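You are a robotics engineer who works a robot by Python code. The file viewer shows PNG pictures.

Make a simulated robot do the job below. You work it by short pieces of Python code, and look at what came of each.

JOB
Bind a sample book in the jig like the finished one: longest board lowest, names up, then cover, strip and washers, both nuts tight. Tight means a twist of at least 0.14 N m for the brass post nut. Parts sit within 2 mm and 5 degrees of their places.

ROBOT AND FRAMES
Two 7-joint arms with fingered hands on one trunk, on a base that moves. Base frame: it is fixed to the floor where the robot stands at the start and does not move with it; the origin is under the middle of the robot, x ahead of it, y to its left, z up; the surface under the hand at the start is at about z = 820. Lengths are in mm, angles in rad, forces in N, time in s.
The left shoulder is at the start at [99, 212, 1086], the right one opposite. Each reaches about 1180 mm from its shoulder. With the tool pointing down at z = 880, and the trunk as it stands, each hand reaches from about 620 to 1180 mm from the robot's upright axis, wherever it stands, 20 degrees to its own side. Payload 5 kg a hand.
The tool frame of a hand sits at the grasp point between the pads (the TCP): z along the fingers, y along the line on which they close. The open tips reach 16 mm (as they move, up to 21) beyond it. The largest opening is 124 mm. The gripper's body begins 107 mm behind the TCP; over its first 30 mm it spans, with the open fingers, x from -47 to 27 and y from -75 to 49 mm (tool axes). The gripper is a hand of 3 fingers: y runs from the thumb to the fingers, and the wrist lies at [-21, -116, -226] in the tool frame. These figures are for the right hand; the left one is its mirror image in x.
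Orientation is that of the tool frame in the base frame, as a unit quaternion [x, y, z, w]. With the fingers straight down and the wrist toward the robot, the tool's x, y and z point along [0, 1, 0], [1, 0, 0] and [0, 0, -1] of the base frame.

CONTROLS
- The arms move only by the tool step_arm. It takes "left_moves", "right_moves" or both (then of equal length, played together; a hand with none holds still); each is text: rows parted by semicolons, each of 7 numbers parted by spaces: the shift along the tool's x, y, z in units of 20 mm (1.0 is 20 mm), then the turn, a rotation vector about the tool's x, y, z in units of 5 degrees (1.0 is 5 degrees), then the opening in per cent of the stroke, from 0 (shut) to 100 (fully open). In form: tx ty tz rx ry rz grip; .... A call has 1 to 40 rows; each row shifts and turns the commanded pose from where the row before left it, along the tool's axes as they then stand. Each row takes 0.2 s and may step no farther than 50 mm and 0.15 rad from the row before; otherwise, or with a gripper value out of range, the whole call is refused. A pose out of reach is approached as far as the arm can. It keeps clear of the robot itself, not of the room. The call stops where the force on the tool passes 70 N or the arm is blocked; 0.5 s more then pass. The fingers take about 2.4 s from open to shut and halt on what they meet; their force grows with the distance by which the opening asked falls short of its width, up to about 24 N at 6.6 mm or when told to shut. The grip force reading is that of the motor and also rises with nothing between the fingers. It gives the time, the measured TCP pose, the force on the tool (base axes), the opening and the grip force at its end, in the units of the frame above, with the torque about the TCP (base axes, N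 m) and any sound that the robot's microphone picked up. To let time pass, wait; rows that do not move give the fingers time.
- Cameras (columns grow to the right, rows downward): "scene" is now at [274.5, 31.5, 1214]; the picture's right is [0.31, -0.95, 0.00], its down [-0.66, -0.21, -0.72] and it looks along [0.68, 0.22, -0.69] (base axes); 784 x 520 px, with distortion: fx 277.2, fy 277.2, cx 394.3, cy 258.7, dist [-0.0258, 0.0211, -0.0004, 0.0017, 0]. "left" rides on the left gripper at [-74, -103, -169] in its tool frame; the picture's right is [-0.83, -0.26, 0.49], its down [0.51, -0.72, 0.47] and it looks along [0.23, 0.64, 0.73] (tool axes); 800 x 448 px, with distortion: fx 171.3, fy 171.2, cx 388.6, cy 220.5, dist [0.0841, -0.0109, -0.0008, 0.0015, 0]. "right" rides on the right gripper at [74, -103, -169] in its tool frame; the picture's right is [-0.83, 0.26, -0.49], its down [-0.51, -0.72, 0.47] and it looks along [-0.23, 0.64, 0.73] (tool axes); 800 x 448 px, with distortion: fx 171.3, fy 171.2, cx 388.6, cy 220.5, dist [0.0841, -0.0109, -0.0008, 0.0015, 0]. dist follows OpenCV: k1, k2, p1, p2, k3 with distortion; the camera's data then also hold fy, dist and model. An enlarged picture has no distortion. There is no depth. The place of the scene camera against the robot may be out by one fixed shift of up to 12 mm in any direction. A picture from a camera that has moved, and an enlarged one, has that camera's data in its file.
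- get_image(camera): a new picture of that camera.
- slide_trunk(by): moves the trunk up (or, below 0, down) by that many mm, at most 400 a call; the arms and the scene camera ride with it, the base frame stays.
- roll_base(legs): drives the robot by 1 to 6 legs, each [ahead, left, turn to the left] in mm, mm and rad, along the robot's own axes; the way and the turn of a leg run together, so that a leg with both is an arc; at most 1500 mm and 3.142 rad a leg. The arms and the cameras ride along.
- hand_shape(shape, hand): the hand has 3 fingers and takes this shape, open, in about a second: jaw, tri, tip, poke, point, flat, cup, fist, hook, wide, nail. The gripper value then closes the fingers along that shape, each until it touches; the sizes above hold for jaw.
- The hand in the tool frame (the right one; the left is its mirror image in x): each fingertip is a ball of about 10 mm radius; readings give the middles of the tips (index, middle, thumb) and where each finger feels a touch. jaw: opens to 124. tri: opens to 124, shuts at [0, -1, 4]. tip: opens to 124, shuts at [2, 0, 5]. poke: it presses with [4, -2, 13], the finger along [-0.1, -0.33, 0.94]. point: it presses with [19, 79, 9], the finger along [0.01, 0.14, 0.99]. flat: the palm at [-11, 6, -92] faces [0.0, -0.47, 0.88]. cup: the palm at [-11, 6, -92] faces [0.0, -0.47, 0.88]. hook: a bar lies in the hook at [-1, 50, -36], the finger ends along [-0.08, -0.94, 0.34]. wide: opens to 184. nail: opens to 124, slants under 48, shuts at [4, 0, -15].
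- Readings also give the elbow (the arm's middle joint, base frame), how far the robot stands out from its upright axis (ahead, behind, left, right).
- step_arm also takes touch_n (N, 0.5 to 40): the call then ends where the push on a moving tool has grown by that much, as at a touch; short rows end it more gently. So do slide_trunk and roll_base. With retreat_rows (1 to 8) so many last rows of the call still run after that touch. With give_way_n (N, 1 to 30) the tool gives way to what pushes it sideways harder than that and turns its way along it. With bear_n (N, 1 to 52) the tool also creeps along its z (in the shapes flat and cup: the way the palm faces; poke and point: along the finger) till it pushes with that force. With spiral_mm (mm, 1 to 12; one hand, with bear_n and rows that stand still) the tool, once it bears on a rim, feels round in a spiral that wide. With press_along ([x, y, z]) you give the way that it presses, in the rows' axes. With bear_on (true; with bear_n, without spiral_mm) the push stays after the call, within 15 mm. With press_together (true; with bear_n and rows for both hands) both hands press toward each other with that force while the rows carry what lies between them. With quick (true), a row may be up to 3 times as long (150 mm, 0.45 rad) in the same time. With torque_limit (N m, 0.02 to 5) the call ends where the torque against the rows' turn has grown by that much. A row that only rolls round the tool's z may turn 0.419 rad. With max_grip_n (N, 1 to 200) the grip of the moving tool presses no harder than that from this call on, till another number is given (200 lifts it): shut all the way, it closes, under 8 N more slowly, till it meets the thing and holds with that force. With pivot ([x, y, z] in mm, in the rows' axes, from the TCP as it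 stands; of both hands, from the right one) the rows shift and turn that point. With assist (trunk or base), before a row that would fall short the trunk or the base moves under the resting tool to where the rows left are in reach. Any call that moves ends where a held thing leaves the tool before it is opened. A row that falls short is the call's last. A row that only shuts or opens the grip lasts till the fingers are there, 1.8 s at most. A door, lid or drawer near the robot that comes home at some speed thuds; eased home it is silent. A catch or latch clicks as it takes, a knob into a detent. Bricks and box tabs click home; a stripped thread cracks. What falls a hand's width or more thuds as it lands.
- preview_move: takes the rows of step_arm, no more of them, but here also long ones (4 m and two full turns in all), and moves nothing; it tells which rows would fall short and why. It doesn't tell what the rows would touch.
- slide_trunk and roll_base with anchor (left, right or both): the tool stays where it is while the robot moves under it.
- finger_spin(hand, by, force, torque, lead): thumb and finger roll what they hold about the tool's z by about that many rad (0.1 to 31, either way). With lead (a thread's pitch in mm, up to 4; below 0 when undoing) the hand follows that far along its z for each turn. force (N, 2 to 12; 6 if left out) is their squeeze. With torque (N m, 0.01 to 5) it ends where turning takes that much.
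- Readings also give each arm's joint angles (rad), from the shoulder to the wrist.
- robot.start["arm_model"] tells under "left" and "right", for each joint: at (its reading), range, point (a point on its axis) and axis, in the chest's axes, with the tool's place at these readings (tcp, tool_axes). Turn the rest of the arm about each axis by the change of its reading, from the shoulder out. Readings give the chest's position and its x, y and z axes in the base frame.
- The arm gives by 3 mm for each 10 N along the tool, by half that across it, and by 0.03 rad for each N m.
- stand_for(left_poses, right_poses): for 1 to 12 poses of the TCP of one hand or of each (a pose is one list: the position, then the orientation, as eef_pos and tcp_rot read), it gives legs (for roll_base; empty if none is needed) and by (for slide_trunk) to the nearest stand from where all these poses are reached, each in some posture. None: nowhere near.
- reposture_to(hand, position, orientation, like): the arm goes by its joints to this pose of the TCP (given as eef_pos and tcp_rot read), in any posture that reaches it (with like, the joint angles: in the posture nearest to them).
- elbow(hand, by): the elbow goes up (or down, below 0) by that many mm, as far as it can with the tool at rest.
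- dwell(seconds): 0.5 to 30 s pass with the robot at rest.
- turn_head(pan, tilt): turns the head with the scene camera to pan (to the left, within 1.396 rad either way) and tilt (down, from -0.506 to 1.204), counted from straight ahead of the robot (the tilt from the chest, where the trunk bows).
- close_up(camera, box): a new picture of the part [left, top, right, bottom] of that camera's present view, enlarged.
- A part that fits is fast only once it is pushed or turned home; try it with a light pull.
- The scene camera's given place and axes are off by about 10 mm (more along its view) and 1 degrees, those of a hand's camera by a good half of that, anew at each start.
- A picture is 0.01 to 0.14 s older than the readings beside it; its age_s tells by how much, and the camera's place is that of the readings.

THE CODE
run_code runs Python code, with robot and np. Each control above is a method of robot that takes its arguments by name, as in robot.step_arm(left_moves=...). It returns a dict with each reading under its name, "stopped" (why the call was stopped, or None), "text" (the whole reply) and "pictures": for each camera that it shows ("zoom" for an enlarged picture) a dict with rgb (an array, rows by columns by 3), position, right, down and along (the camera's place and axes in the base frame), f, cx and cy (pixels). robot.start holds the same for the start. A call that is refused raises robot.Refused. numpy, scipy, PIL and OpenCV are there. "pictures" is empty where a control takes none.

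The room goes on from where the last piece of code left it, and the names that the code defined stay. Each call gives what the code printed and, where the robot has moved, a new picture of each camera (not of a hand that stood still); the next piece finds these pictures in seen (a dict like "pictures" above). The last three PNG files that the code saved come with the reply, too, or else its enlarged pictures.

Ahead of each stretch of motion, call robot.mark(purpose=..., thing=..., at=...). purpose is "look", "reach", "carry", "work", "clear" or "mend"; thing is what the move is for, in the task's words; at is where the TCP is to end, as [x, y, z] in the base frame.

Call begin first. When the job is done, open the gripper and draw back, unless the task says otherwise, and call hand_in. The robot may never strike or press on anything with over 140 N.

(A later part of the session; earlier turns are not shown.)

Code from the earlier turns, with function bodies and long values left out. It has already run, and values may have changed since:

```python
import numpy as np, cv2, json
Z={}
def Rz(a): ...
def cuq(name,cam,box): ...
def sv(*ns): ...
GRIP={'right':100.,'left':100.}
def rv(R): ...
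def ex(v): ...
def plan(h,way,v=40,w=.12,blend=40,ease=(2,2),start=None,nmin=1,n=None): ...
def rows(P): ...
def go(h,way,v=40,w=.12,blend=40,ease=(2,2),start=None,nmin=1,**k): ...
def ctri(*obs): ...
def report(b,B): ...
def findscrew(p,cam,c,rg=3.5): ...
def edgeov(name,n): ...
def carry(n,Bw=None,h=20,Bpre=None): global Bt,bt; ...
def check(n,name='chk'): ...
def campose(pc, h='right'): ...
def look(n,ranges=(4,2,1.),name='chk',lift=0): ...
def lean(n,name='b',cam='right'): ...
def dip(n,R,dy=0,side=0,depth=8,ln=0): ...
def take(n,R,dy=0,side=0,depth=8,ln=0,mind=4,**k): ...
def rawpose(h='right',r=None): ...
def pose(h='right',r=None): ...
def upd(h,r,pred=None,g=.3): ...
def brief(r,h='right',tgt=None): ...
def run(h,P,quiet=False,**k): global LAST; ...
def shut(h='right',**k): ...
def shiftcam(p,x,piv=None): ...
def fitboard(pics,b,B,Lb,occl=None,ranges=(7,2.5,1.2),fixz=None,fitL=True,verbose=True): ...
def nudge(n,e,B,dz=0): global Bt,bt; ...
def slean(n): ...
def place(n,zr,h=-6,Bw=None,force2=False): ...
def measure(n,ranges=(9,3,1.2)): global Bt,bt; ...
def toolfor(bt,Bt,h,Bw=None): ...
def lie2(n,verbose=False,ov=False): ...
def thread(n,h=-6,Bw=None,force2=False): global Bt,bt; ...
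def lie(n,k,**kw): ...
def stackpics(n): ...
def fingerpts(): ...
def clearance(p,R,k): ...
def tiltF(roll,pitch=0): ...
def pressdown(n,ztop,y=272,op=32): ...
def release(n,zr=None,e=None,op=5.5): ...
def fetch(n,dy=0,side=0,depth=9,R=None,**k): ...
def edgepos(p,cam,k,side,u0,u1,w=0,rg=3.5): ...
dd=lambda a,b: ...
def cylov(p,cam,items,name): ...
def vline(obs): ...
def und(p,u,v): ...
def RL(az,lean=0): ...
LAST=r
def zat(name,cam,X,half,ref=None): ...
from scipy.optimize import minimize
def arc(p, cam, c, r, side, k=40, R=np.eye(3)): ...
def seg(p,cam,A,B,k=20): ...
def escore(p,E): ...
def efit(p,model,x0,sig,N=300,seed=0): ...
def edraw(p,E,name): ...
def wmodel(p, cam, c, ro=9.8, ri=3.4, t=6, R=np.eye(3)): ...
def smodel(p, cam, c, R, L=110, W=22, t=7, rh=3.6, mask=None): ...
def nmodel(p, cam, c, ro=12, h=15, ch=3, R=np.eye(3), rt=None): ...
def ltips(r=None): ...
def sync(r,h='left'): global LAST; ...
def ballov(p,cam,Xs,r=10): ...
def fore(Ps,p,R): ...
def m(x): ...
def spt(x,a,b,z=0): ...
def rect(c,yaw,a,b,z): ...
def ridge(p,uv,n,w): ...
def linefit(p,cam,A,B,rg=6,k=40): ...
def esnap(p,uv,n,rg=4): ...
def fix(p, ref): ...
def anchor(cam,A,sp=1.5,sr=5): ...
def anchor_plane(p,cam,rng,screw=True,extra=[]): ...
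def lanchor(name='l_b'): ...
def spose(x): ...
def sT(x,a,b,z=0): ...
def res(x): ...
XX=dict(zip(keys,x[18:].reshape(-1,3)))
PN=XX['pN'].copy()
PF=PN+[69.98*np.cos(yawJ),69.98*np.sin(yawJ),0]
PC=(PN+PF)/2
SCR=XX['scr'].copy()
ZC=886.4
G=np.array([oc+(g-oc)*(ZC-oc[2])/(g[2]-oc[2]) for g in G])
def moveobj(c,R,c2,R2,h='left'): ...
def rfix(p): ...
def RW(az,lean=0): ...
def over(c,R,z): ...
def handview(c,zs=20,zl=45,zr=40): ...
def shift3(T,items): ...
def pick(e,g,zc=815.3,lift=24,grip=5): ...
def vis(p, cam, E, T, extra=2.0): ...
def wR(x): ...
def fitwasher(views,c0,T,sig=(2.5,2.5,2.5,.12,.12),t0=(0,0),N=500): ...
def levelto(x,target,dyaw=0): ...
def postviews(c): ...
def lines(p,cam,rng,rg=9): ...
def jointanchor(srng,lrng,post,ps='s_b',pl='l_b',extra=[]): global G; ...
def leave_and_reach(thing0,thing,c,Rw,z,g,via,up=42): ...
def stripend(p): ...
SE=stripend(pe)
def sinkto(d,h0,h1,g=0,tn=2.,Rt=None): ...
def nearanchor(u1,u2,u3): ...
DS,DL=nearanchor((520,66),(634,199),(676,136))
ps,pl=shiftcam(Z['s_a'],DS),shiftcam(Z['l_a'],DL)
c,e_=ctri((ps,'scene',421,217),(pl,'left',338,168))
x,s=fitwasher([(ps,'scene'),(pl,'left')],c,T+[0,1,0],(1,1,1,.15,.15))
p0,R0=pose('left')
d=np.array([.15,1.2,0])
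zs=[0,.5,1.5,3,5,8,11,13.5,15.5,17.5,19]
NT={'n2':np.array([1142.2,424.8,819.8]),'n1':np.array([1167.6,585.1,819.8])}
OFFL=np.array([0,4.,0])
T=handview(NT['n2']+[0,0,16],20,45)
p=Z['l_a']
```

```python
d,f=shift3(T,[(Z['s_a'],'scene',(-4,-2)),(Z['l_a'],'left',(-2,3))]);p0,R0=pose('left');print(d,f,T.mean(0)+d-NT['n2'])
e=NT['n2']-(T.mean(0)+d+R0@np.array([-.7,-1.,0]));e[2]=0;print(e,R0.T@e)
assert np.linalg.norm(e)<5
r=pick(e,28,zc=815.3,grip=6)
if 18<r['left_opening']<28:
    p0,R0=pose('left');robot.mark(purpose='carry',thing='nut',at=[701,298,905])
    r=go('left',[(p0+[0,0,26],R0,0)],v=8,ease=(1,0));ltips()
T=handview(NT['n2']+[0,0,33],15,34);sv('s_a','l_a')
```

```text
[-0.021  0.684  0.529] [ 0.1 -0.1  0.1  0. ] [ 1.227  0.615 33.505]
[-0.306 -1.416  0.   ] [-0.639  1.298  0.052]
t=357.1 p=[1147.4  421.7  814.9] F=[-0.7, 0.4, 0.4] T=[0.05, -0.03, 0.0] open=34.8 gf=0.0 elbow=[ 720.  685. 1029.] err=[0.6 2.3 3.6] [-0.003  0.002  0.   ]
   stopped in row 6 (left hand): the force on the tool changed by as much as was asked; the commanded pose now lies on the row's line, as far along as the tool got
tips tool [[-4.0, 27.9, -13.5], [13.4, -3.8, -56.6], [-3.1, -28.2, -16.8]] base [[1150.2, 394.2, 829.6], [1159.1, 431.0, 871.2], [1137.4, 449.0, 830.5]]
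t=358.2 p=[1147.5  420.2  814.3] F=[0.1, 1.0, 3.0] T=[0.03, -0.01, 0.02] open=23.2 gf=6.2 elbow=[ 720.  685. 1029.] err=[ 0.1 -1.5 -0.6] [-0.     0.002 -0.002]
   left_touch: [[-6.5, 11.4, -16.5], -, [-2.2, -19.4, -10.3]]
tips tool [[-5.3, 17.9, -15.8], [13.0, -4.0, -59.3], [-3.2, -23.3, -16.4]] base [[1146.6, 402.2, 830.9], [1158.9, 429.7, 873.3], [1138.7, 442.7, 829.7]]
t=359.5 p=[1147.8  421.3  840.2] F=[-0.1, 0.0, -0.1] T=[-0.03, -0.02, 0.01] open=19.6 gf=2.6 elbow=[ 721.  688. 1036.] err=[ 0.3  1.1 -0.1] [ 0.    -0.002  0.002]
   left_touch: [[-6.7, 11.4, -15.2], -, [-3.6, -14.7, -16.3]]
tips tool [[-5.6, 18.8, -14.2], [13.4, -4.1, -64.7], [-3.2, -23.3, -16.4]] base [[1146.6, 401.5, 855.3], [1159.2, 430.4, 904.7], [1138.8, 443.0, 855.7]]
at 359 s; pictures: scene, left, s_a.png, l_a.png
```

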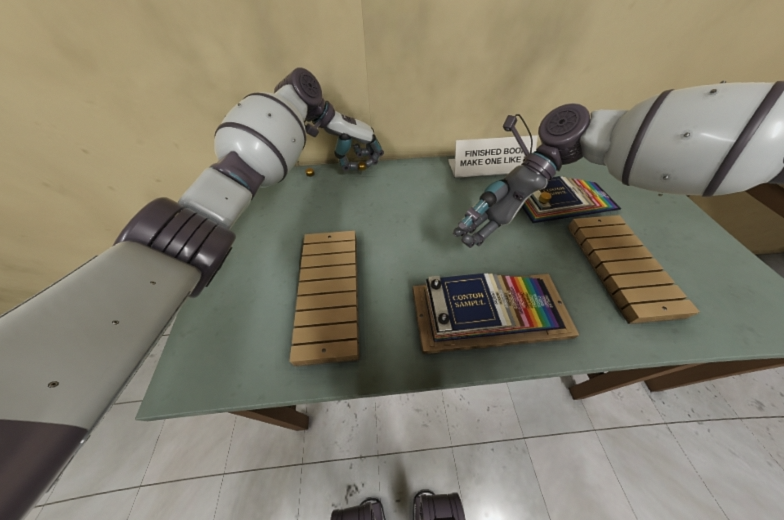

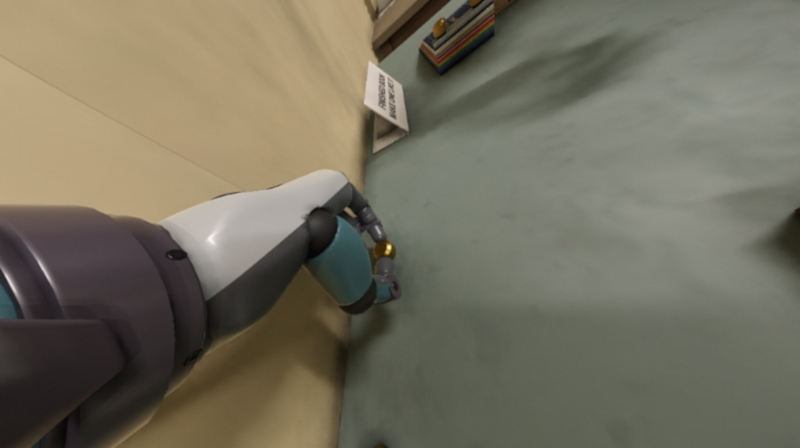

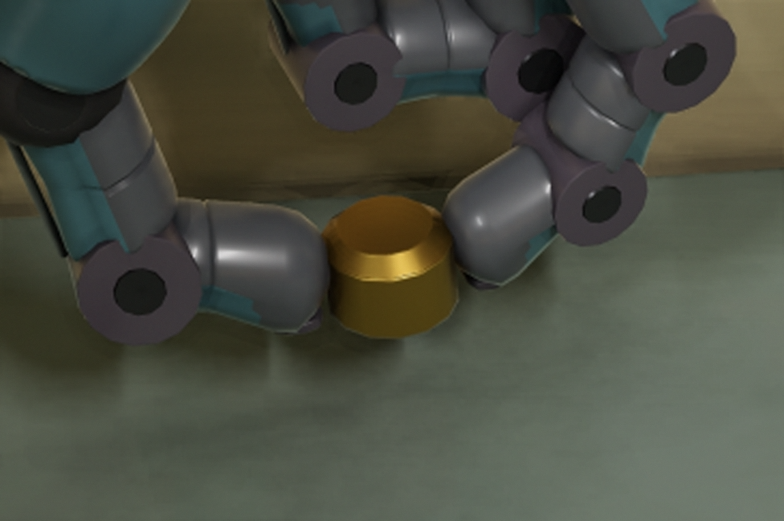

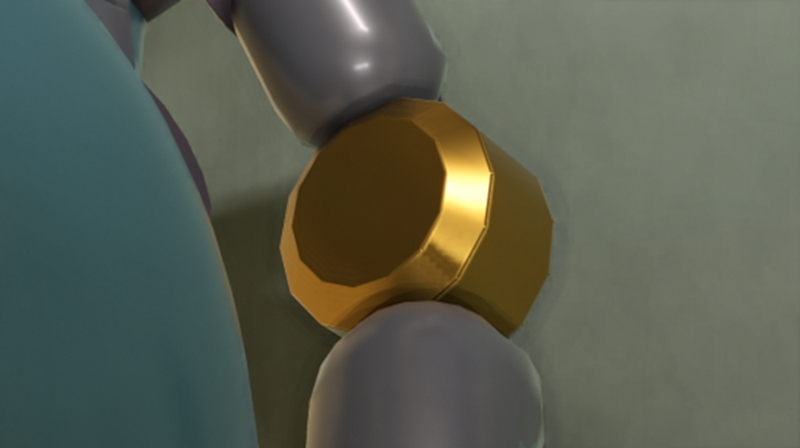

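```python
def fitnut(views,c0,T,sig=(1.5,1.5,1.5,.12,.12),t0=(0,0),N=500):
    x=np.r_[c0,t0];nm_=lambda p,cam,x:nmodel(p,cam,x[:3],11.9,16,3.5,wR(x),8.9)
    for it in range(2):
        M=[vis(p,cam,nm_(p,cam,x),T,0.) for p,cam in views]
        for m_ in M: m_[2][:]=True
        def mod(x,i): p,cam=views[i];return [(uv[k],n[k]) for (uv,n),k in zip(nm_(p,cam,x),M[i])]
        s=np.array(sig)*(1 if it==0 else .25);f=lambda y:-sum(escore(views[i][0],mod(x+y*s,i)) for i in range(len(views)))
        rs=np.random.RandomState(0);C=[np.zeros(5)]+[rs.uniform(-1,1,5) for _ in range(N if it==0 else 60)];C.sort(key=f)
        o=min((minimize(f,c,method='Nelder-Mead',options=dict(initial_simplex=np.vstack([c,c+.15*np.eye(5)]),xatol=.005,fatol=1e-5,maxfev=400)) for c in C[:4]),key=lambda o:o.fun);x=x+o.x*s
    for i,nm in zip(range(len(views)),'abc'): edraw(views[i][0],mod(x,i),nm)
    return x,-o.fun
c,e_=ctri((Z['s_a'],'scene',384,226),(Z['l_a'],'left',369,200));print(c,e_)
p0,R0=pose('left')
x,s=fitnut([(Z['s_a'],'scene'),(Z['l_a'],'left')],c-[0,0,16],T,(2,2,1,.15,.15));print(x.round(3),s,'axis in tool',(R0.T@wR(x)[:,2]).round(3),np.degrees(x[3:]),'bottom in tool',R0.T@(x[:3]-p0-OFFL))
```

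```text
[1140.803  425.719  861.062] 0.3
[1140.456  425.835  845.413    0.       0.015] 0.4140088281912663 axis in tool [ 0.01   0.046 -0.999] [0.024 0.857] bottom in tool [-6.633 -2.769 -5.234]
at 359 s; pictures: a.png, b.png
```

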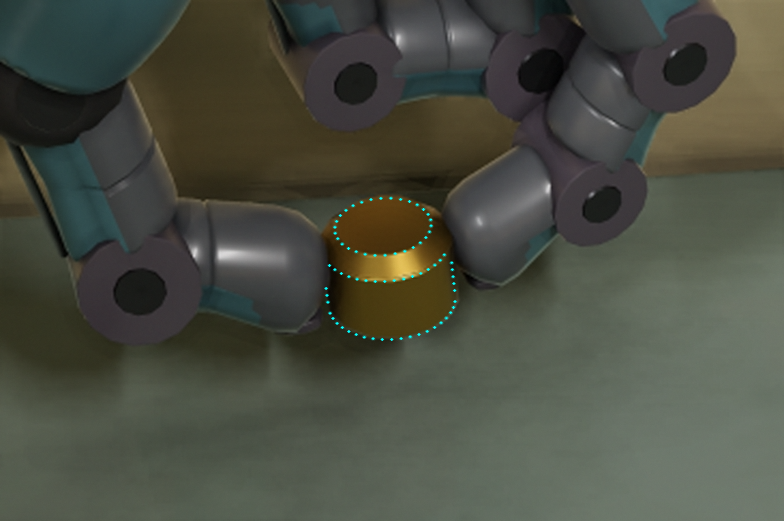

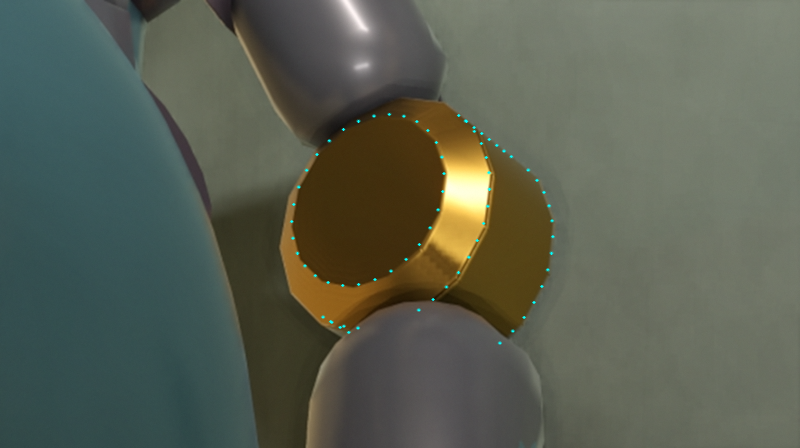

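```python
pt,Rt=levelto(x,PF+[0,0,8],-26);print(pt,Rt.round(3))
P=plan('left',[(p0+[-35,-5,50],ex(.1*rv(Rt@R0.T))@R0,0),([810,375,948],Rt,0),(pt+[8,6,15],Rt,0),(pt,Rt,0)],v=34,w=.08,blend=[30,40,60,10],ease=(3,3));print(len(P))
t=robot.preview_move(left_moves=rows(P))['text'];print(t);assert t.startswith('every row')
r=run('left',P);ltips()
T=handview(PF+[0,0,14],17,34,30);zat('s_b','scene',PC+[-12,-20,-10],52);lanchor('l_b');sv('s_a','l_a','l_b')
```

```text
[701.774 294.412 913.795] [[ 0.978 -0.209  0.   ]
 [-0.209 -0.977 -0.047]
 [ 0.01   0.046 -0.999]]
19
every row is in reach
left fingertips at the last pose, as now bent (base frame): [[694.0, 277.0, 926.0], [716.0, 298.0, 977.0], [704.0, 318.0, 928.0]]
t=363.4 p=[701.6 294.4 910.9] F=[-0.2, -0.6, -1.5] T=[0.02, 0.0, 0.0] open=18.9 gf=3.1 elbow=[615. 779. 914.] err=[-0.2 -0.  -2.9] [ 0.002 -0.001  0.004]
   left_touch: [[-5.5, 11.5, -14.4], -, [-3.6, -13.2, -15.8]]
tips tool [[-5.0, 18.4, -14.6], [11.9, -3.8, -64.8], [-3.5, -23.3, -15.9]] base [[693.0, 278.1, 928.3], [714.1, 298.6, 977.6], [703.1, 318.6, 927.7]]
at 363 s; pictures: scene, left, s_a.png, l_a.png, l_b.png
```

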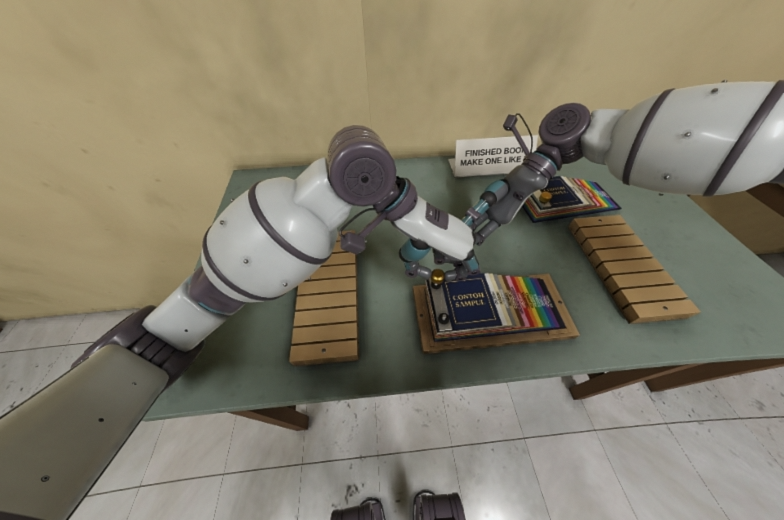

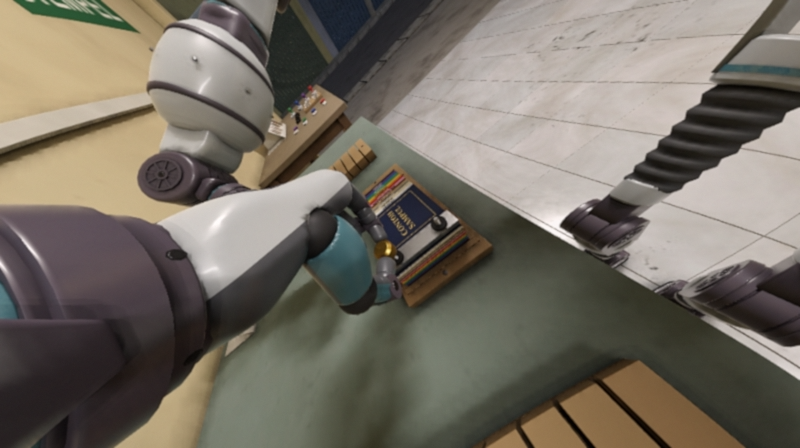

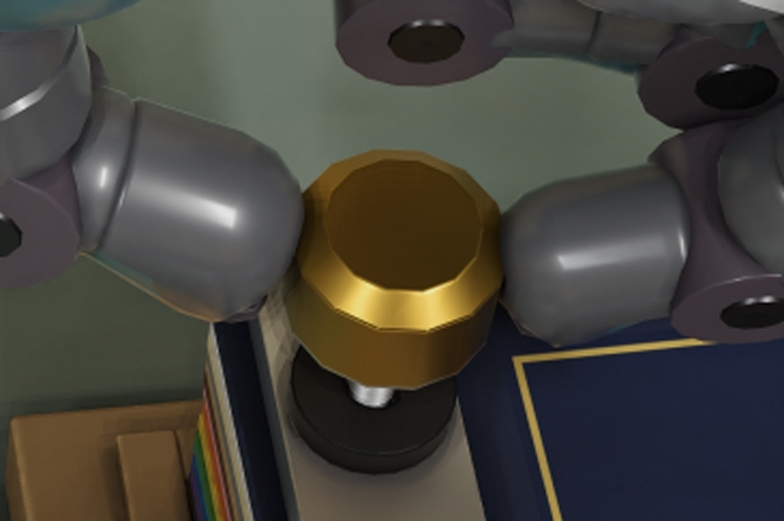

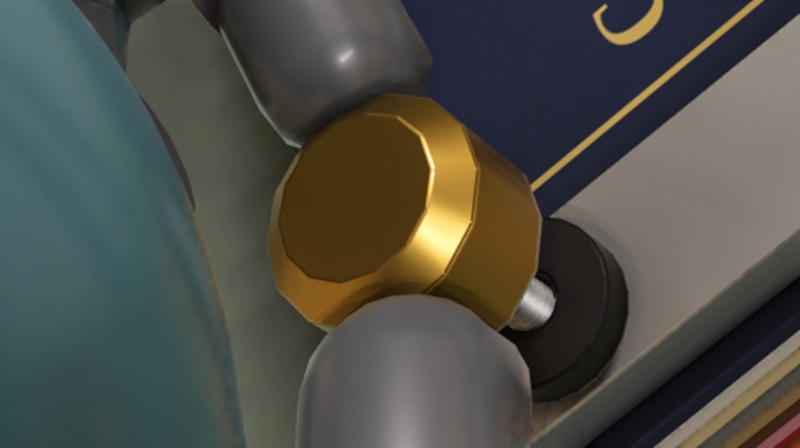

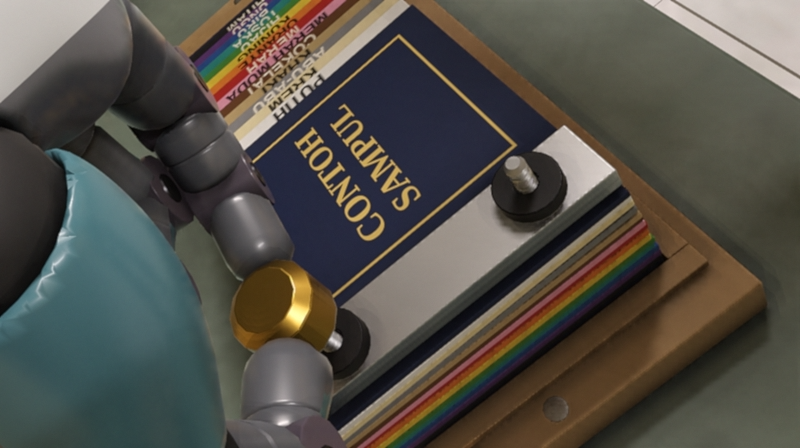

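```python
DS,DL=jointanchor([(0,(.02,.3)),(1,(.05,.98)),(2,(.02,.98)),(3,(.02,.98))],[(1,(.25,.98)),(2,(.02,.98)),(3,(.15,.75))],[('l_b','left',PN)])
ps,pl=shiftcam(Z['s_a'],DS),shiftcam(Z['l_a'],DL)
c,e_=ctri((ps,'scene',405,226),(pl,'left',356,198));print(c,e_)
x,s=fitnut([(ps,'scene'),(pl,'left')],c-[0,0,16],T,(2,2,1,.15,.15));print(x.round(3),s,np.degrees(x[3:]),'bottom-post',(x[:3]-PF).round(2));print([l for l in LAST['text'].split('\n') if 'allow' in l],LAST['left_joint angles'])
```

```text
DS [ 0.14  0.24  0.05  0.2  -0.17  0.27] DL [ 1.23  0.49  0.39  1.99  3.36 -4.2 ] cover [-0.19  0.14  0.38] line rms 0.03 pts [ 0.01  0.06  0.1   0.   -0.13  0.17]
[698.543 301.745 930.984] 0.1
[697.792 302.461 915.865   0.024   0.026] 0.4348963656820629 [1.384 1.515] bottom-post [0.17 0.12 5.04]
["left joints allow a turn about the tool's z of: [3.142, -1.571]"] [1.244, 0.379, -0.906, 2.11, 1.272, -1.496, -0.405]
at 363 s; pictures: a.png, b.png
```

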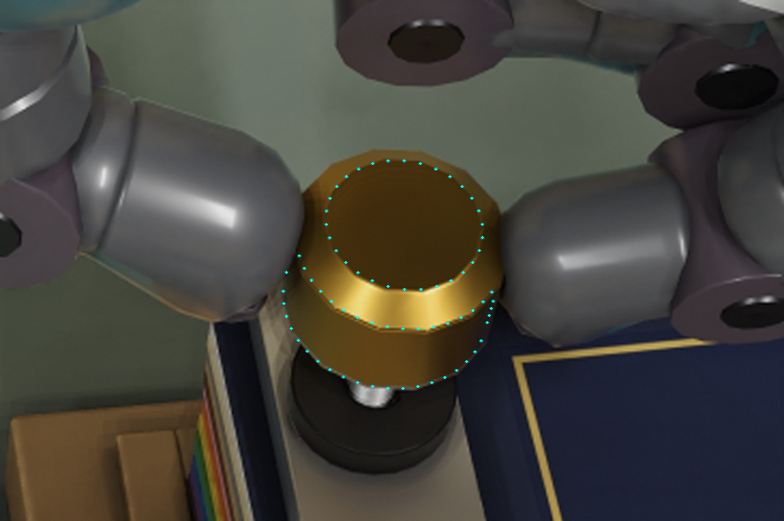

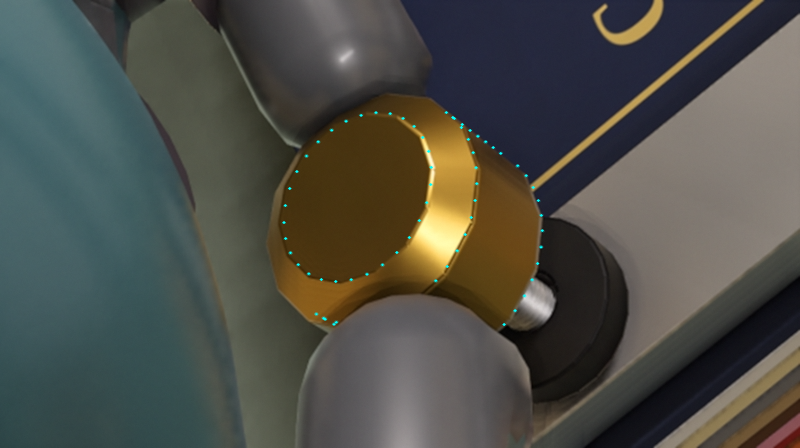

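```python
xprev=x.copy();p0,R0=pose('left');d=np.array([-.2,0,0]);zs=[1,2.5,4,5.5,7,8.5,10,11.5,13,14.5,16,17.5]
r=run('left',[(p0,R0,0)]+[(p0+d-[0,0,z],R0,0) for z in zs],touch_n=1.8);ltips();print(pose('left')[0]-p0)
def nutlook(P_,c_top=None):
    global T,DS,DL
    T=handview(P_+[0,0,5],17,34,30);zat('s_b','scene',PC+[-12,-20,-10],52);lanchor('l_b')
nutlook(PF);sv('s_a','l_a')
```

```text
t=366.1 p=[701.6 294.6 899.4] F=[0.3, -0.5, -2.1] T=[0.05, -0.01, -0.01] open=18.9 gf=3.0 elbow=[611. 779. 910.] err=[0.1 0.2 4. ] [-0.    -0.001 -0.001]
   left_touch: [[-6.0, 11.0, -15.9], -, [-5.0, -13.9, -16.4]]
   stopped in row 11 (left hand): the force on the tool changed by as much as was asked; the commanded pose now lies on the row's line, as far along as the tool got
tips tool [[-5.0, 18.4, -14.6], [11.9, -3.8, -64.8], [-3.3, -22.6, -16.4]] base [[692.8, 278.3, 914.8], [714.0, 298.8, 964.1], [703.1, 318.1, 914.7]]
[ -0.122   0.192 -13.526]
at 366 s; pictures: scene, left, s_a.png, l_a.png
```

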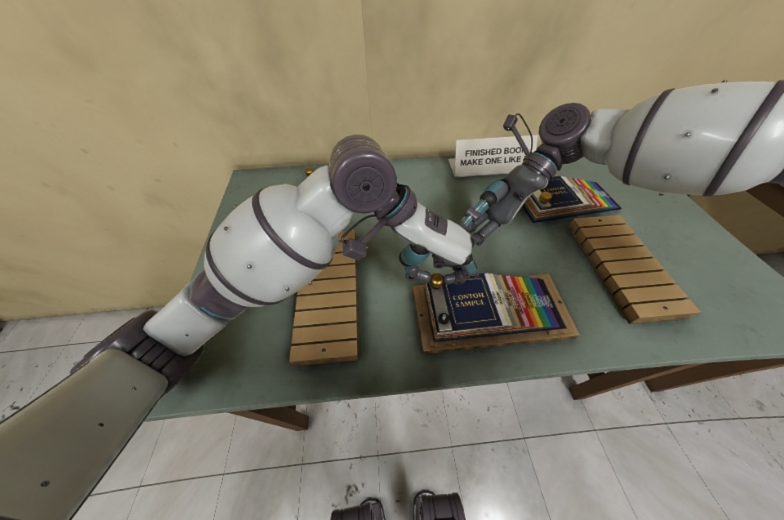

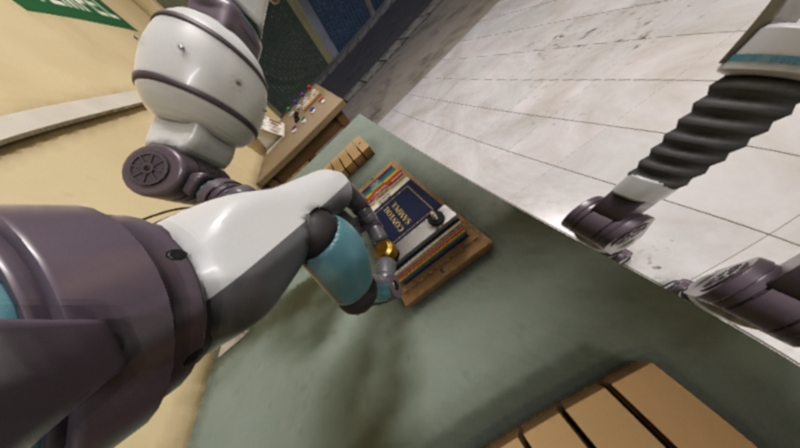

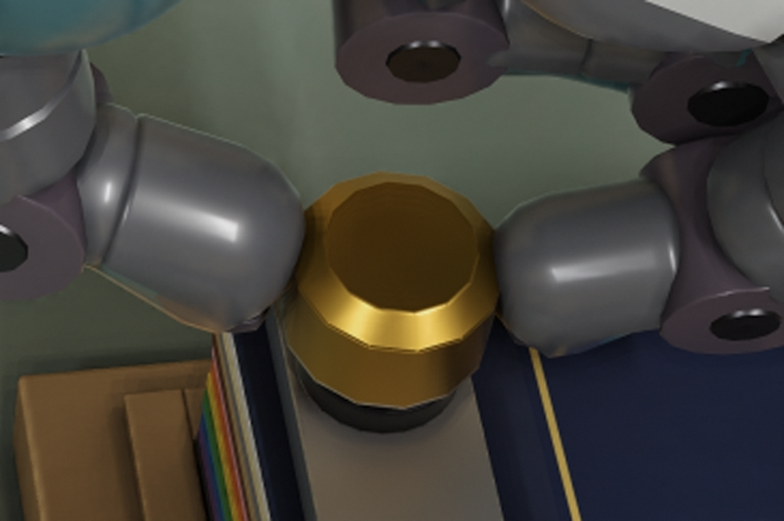

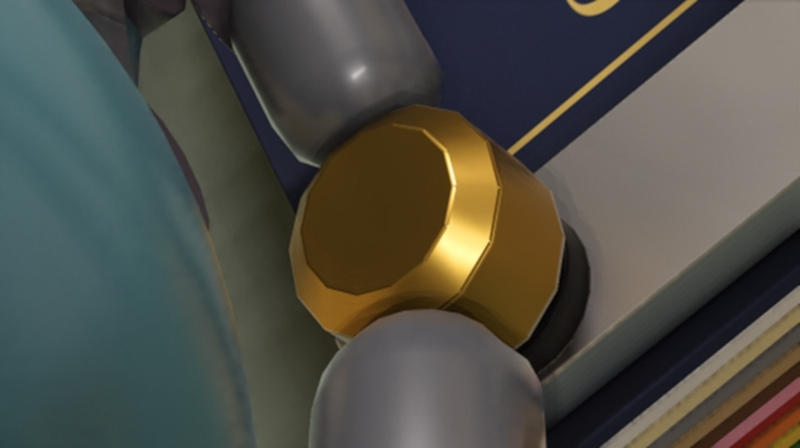

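```python
def nutfar(guess):
    global x
    DS,DL=jointanchor([(0,(.02,.2)),(1,(.05,.98)),(2,(.02,.98)),(3,(.02,.85))],[(1,(.25,.98)),(2,(.02,.98)),(3,(.15,.7))],[('l_b','left',PN)])
    ps,pl=shiftcam(Z['s_a'],DS),shiftcam(Z['l_a'],DL)
    x,s=fitnut([(ps,'scene'),(pl,'left')],guess,T,(1,1,2.5,.06,.06));print(x.round(3),s,np.degrees(x[3:]),'bottom-post',(x[:3]-PF).round(2),'gap to washer',(x[2]-ZC-13).round(2));return x
x=nutfar(PF-[0,0,7])
cuq('fin','scene',[520,175,575,212]);sv('fin')
```

```text
DS [ 0.82  0.1  -1.92  0.02  0.12  0.22] DL [ 0.21 -0.35 -0.8   0.89  1.17 -3.7 ] cover [ 0.08  0.32 -5.37] line rms 0.5 pts [ 0.01 -0.29  0.33 -0.04 -0.06  0.08]
[696.708 302.07  903.283   0.001   0.018] 0.4311501463851071 [0.037 1.006] bottom-post [-0.91 -0.27 -7.55] gap to washer 3.88
at 366 s; pictures: a.png, b.png, fin.png
```

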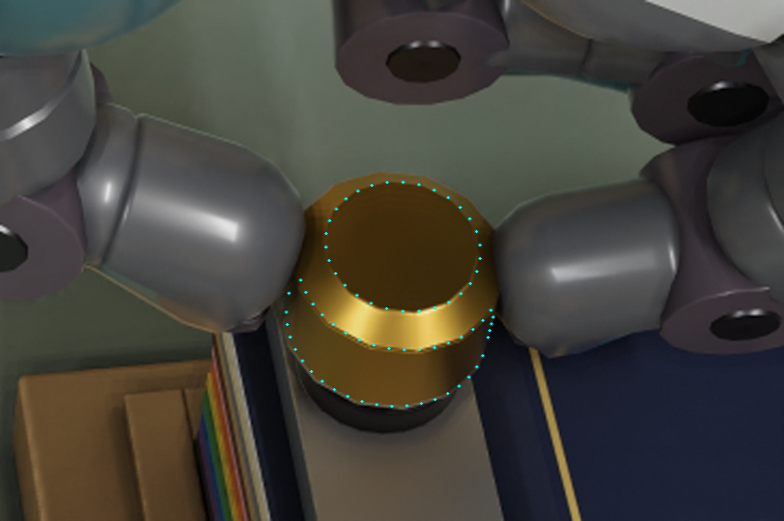

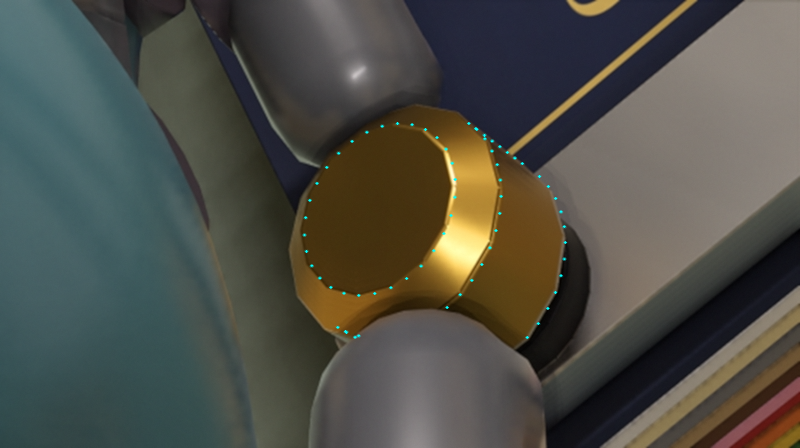

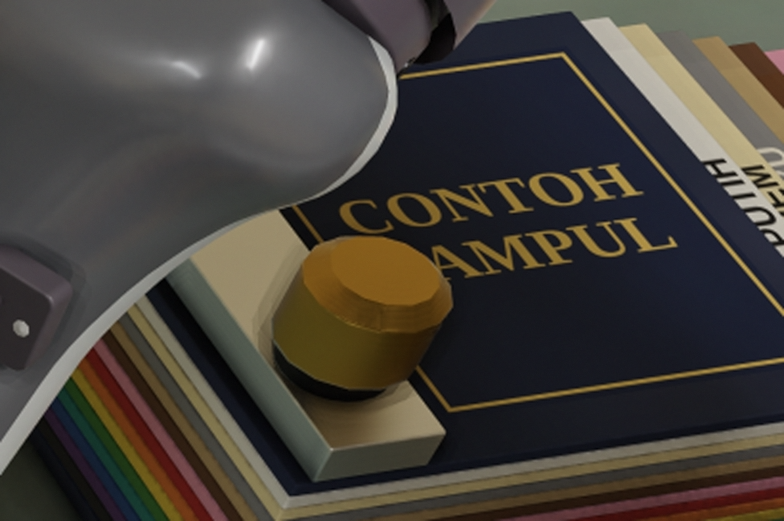

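```python
p0,R0=pose('left');robot.mark(purpose='work',thing='nut',at=(p0-[0,0,5]).round().tolist())
r=robot.finger_spin(hand='left',by=12.6,force=7,torque=0.2,lead=2.0);sync(r);brief(r,'left');ltips();GRIP['left']=r['left_opening']/1.24
nutlook(PF);sv('s_a','l_a','s_b')
```

```text
t=411.8 p=[701.5 293.  896.1] F=[0.1, -0.2, 0.8] T=[0.02, 0.0, 0.01] open=26.9 gf=0.0 elbow=[610. 778. 909.]
   fingers rolled: 12.601
   strokes: 23
tips tool [[-5.2, 23.3, -14.5], [12.4, -3.7, -56.8], [-3.2, -25.0, -16.1]] base [[691.5, 272.0, 911.6], [714.3, 296.7, 952.8], [703.6, 318.8, 911.0]]
at 412 s; pictures: scene, left, s_a.png, l_a.png, s_b.png
```

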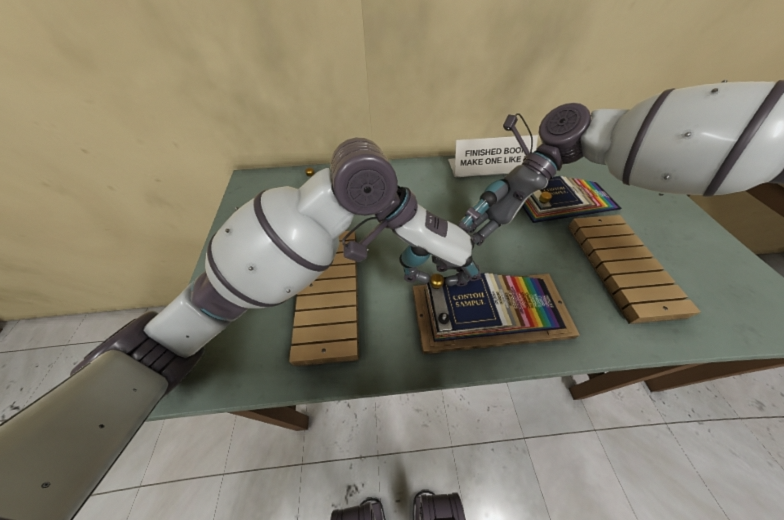

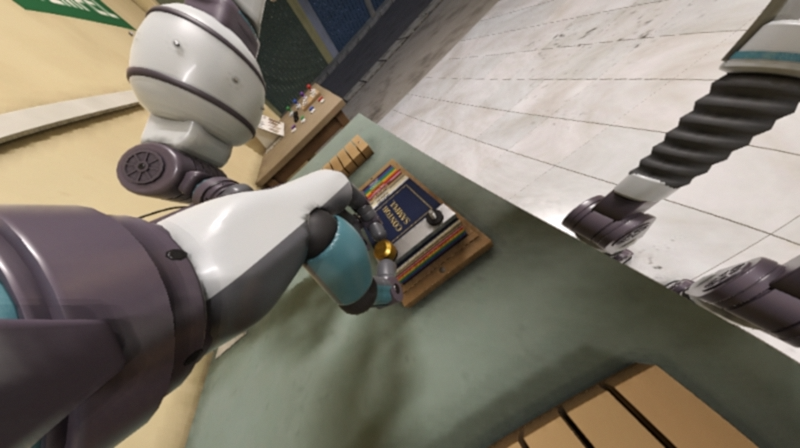

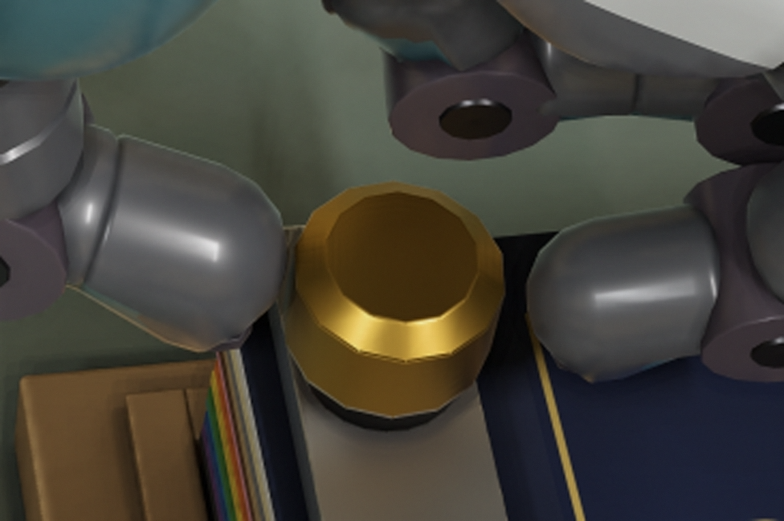

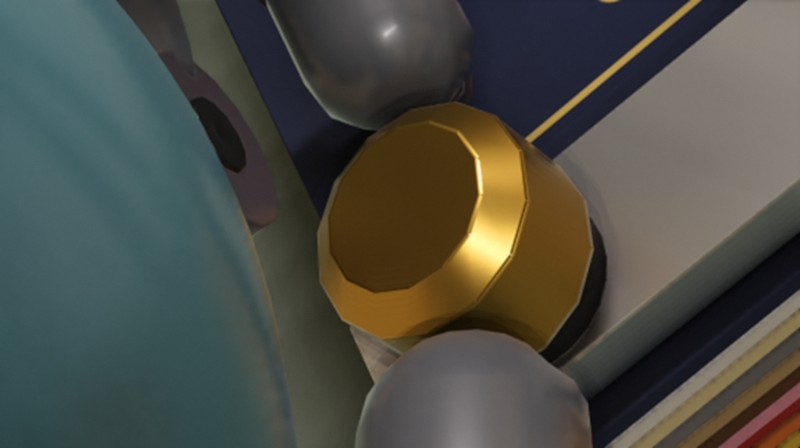

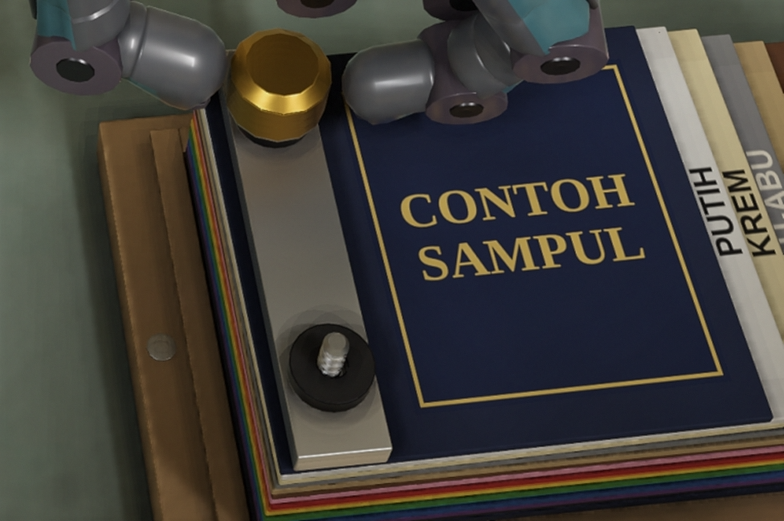

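```python
gc=G.mean(0);G=(G-gc-[0,0,0])@Rz(5.37/1000).T+gc-[.08,.32,0]
def nutfar(guess):
    global x
    DS,DL=jointanchor([(1,(.15,.98)),(2,(.02,.98)),(3,(.02,.8))],[(1,(.3,.98)),(2,(.02,.98)),(3,(.15,.7))],[('l_b','left',PN)])
    ps,pl=shiftcam(Z['s_a'],DS),shiftcam(Z['l_a'],DL)
    x,s=fitnut([(ps,'scene'),(pl,'left')],guess,T,(1,1,2.5,.06,.06));print(x.round(3),s,np.degrees(x[3:]),'bottom-post',(x[:3]-PF).round(2),'gap to washer',(x[2]-ZC-13).round(2));return x
x=nutfar(PF-[0,0,9.5]);print(LAST['text'])
```

```text
DS [ 0.13  0.56 -0.1   0.42 -0.13  0.2 ] DL [ 0.75 -1.39  0.19  5.88 -5.3  -2.46] cover [ 0.02  0.1  -1.41] line rms 0.1 pts [ 0.44 -0.11  0.14  0.04  0.1   0.5 ]
[696.339 303.161 902.611   0.044   0.02 ] 0.4454292488723336 [2.501 1.172] bottom-post [-1.28  0.82 -8.22] gap to washer 3.21
time: 411.8
left_eef_pos: [701.5, 293.0, 896.1]
left_tcp_rot: [0.994, -0.105, 0.003, 0.023]
left_force: [0.1, -0.2, 0.8]
left_ft_torque: [0.02, 0.0, 0.01]
left_opening: 26.9
left_grasp_force: 0.0
left_shape: nail
left_fingertips: [[-5.2, 23.3, -14.5], [12.4, -3.7, -56.8], [-3.2, -25.0, -16.1]]
left_joint angles: [1.225, 0.384, -0.916, 2.1, 1.255, -1.477, -0.428]
left_elbow: [610.2, 778.2, 908.9]
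right_eef_pos: [793.6, 225.9, 934.1]
right_tcp_rot: [0.697, 0.201, -0.19, -0.662]
right_force: [0.2, -0.6, 0.0]
right_ft_torque: [-0.02, 0.01, -0.01]
right_opening: 8.6
right_grasp_force: 0.1
right_shape: jaw
right_fingertips: [[9.3, 12.4, 4.0], [-14.5, 12.6, 5.0], [0.2, -14.1, 2.8]]
right_joint angles: [1.97, 1.073, -1.813, 1.721, 2.393, -1.299, 1.391]
right_elbow: [535.2, -200.4, 1195.3]
trunk travel left (down, up): [-425.0, 138.0]
robot x, y, heading: [211.5, 418.1, -0.008]
stands out: [765.0, 262.0, 452.0, 702.0]
chest position: [267.9, 417.9, 1240.1]
chest axes: [[0.8839, -0.0062, -0.4676], [0.007, 1.0, 0.0], [0.4676, -0.0032, 0.8839]]
head pan, tilt: [-0.098, 0.949]
fingers rolled: 12.601
strokes: 23
at 412 s; pictures: a.png, b.png
```

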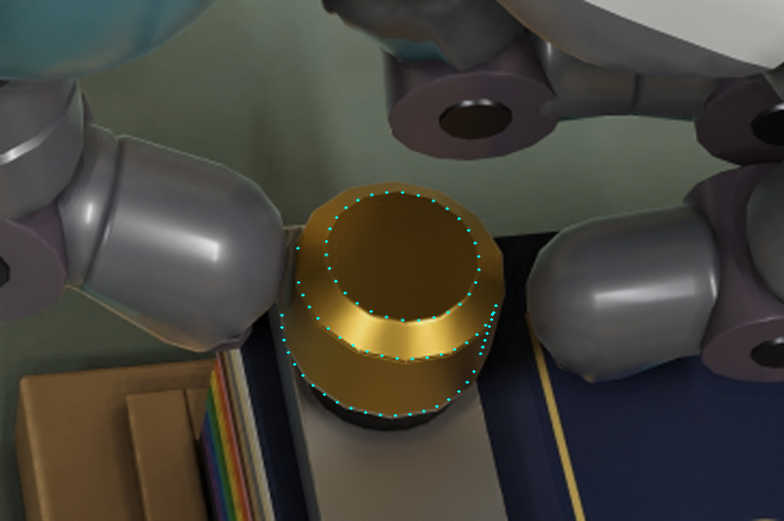

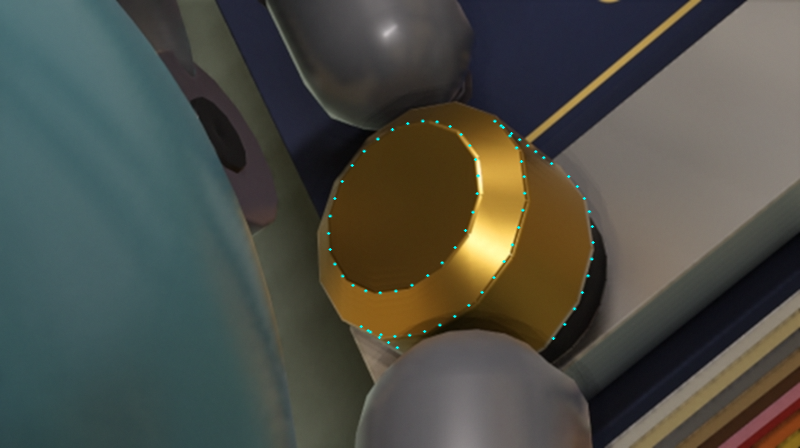

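```python
def nutz(P_,DS,z0,name=None):
    p=shiftcam(Z['s_a'],DS);f=lambda x:nmodel(p,'scene',P_+[x[1]*.4,x[1],x[0]],11.9,16,3.5,rt=8.9)[:3]
    x,s=efit(p,f,[z0,0],[2.5,.7],100);print('nut bottom below tip',x.round(2),'gap',round(P_[2]+x[0]-ZC-13,2),s)
    if name: edraw(p,f(x)+[arc(p,'scene',np.r_[P_[:2],ZC+8],9.9,'near')],name)
    return x
DS=anchor_plane(Z['s_b'],'scene',[(1,(.15,.98)),(2,(.02,.98)),(3,(.02,.8))]);nutz(PF,DS,-10)
p0,R0=pose('left');g=GRIP['left']
r=run('left',[(p0,R0,g),(p0+R0@np.array([0,-1.0,0])-[0,0,.8],R0,g)],max_grip_n=200)
r=robot.finger_spin(hand='left',by=15,force=8,torque=0.2,lead=1.25);sync(r);brief(r,'left');ltips();GRIP['left']=r['left_opening']/1.24
nutlook(PF);DS=anchor_plane(Z['s_b'],'scene',[(1,(.15,.98)),(2,(.02,.98)),(3,(.02,.8))]);nutz(PF,DS,-11,'a');sv('l_a','s_b')
```

```text
scene anchor [ 0.12  0.51 -0.13  0.49 -0.17  0.2 ] rms 0.5
nut bottom below tip [-9.79 -0.17] gap 1.64 0.21253793461914647
t=412.3 p=[704.6 293.3 895.2] F=[-0.5, 1.0, -0.1] T=[-0.01, -0.03, -0.01] open=27.2 gf=0.1 elbow=[608. 781. 907.] err=[ 2.9 -0.7 -0.1] [0. 0. 0.]
t=468.1 p=[703.2 295.  891.6] F=[0.3, -0.2, 0.8] T=[0.0, 0.0, 0.03] open=26.4 gf=0.1 elbow=[610. 781. 906.]
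   left_mean force: [0.36, -0.8, -0.11]
   fingers rolled: 14.957
   strokes: 27
tips tool [[-6.4, 21.8, -13.2], [11.9, -2.7, -61.2], [-1.2, -24.1, -17.6]] base [[692.4, 275.7, 905.7], [715.3, 298.0, 952.7], [707.0, 319.6, 908.1]]
scene anchor [ 0.66 -0.14  0.31 -0.26 -0.62  0.42] rms 0.95
nut bottom below tip [-11.07  -0.07] gap 0.36 0.21195554445716153
at 468 s; pictures: scene, left, a.png, l_a.png, s_b.png
```

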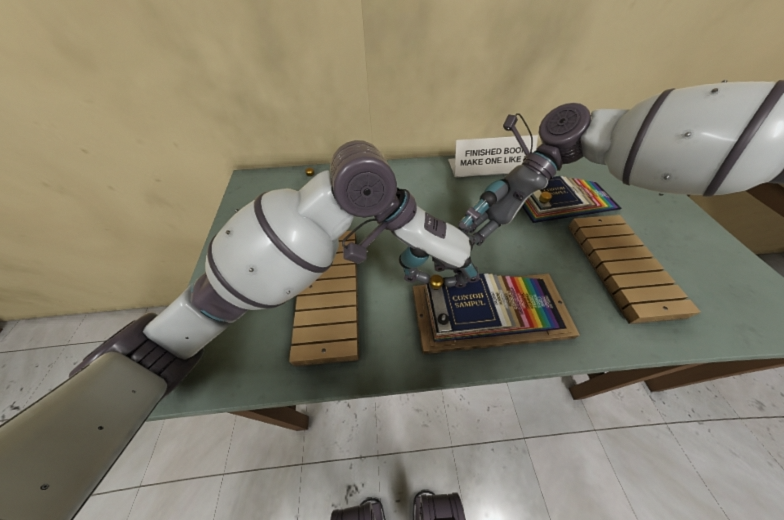

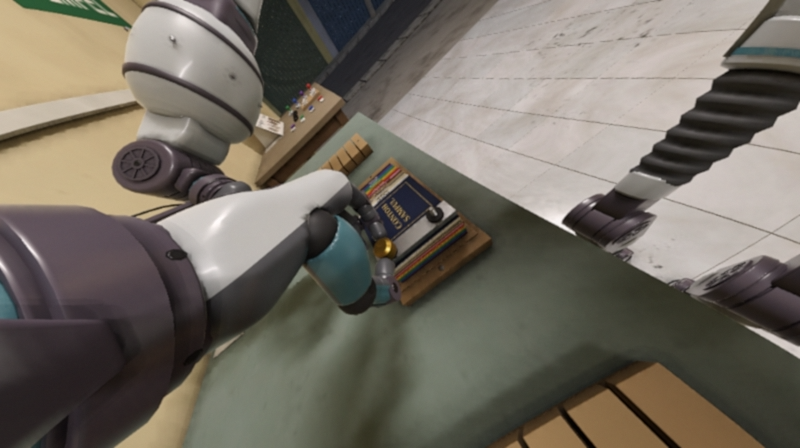

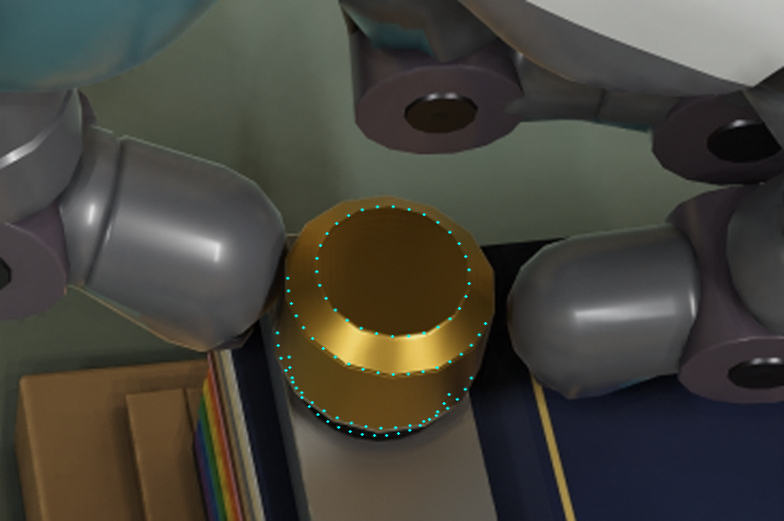

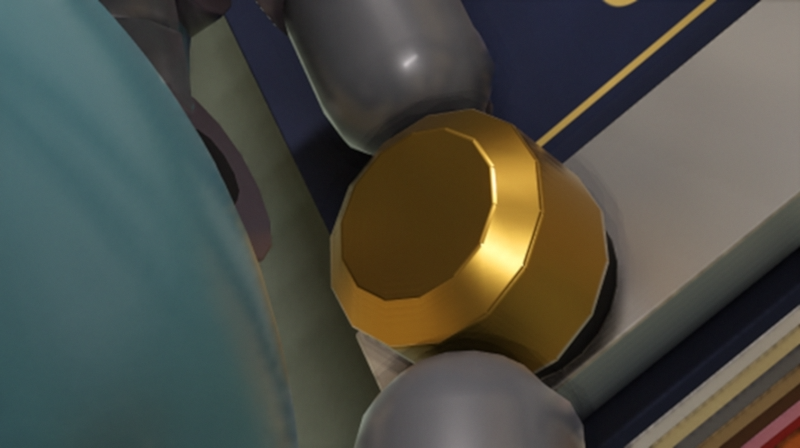

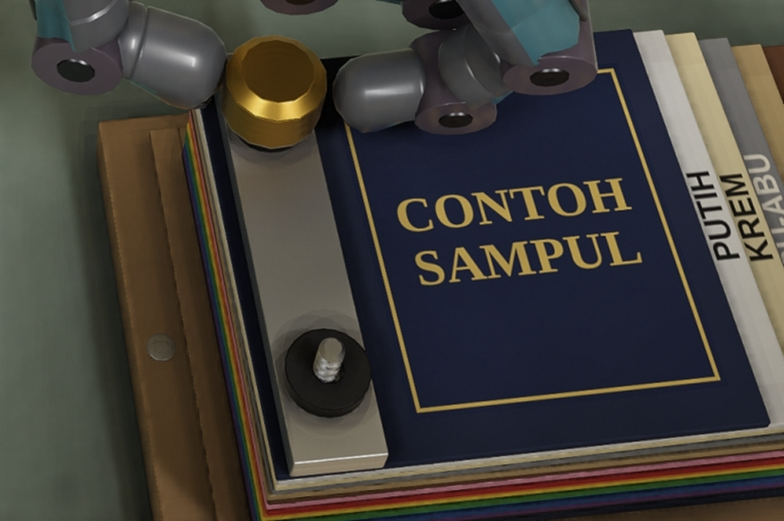

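```python
print(LAST['text'][-400:])
cuq('s_posts2','scene',[400,255,520,345]);zat('s_e2','scene',np.array([625,290,870.]),48)
print(Z['s_posts']['position'],Z['s_posts2']['position'],Z['s_c']['position'])
sv('s_posts2','s_c','s_e2')
```

```text
3, -1.813, 1.721, 2.393, -1.299, 1.391]
right_elbow: [535.2, -200.4, 1195.3]
trunk travel left (down, up): [-425.0, 138.0]
robot x, y, heading: [211.5, 418.1, -0.008]
stands out: [765.0, 262.0, 454.0, 702.0]
chest position: [267.9, 417.8, 1240.1]
chest axes: [[0.8839, -0.0062, -0.4677], [0.007, 1.0, 0.0], [0.4677, -0.0033, 0.8839]]
head pan, tilt: [-0.098, 0.949]
fingers rolled: 14.957
strokes: 27
[ 437.3  407.6 1353.5] [ 438.3  407.3 1351.2] [ 437.5  407.1 1353.8]
at 468 s; pictures: s_posts2.png, s_c.png, s_e2.png
```

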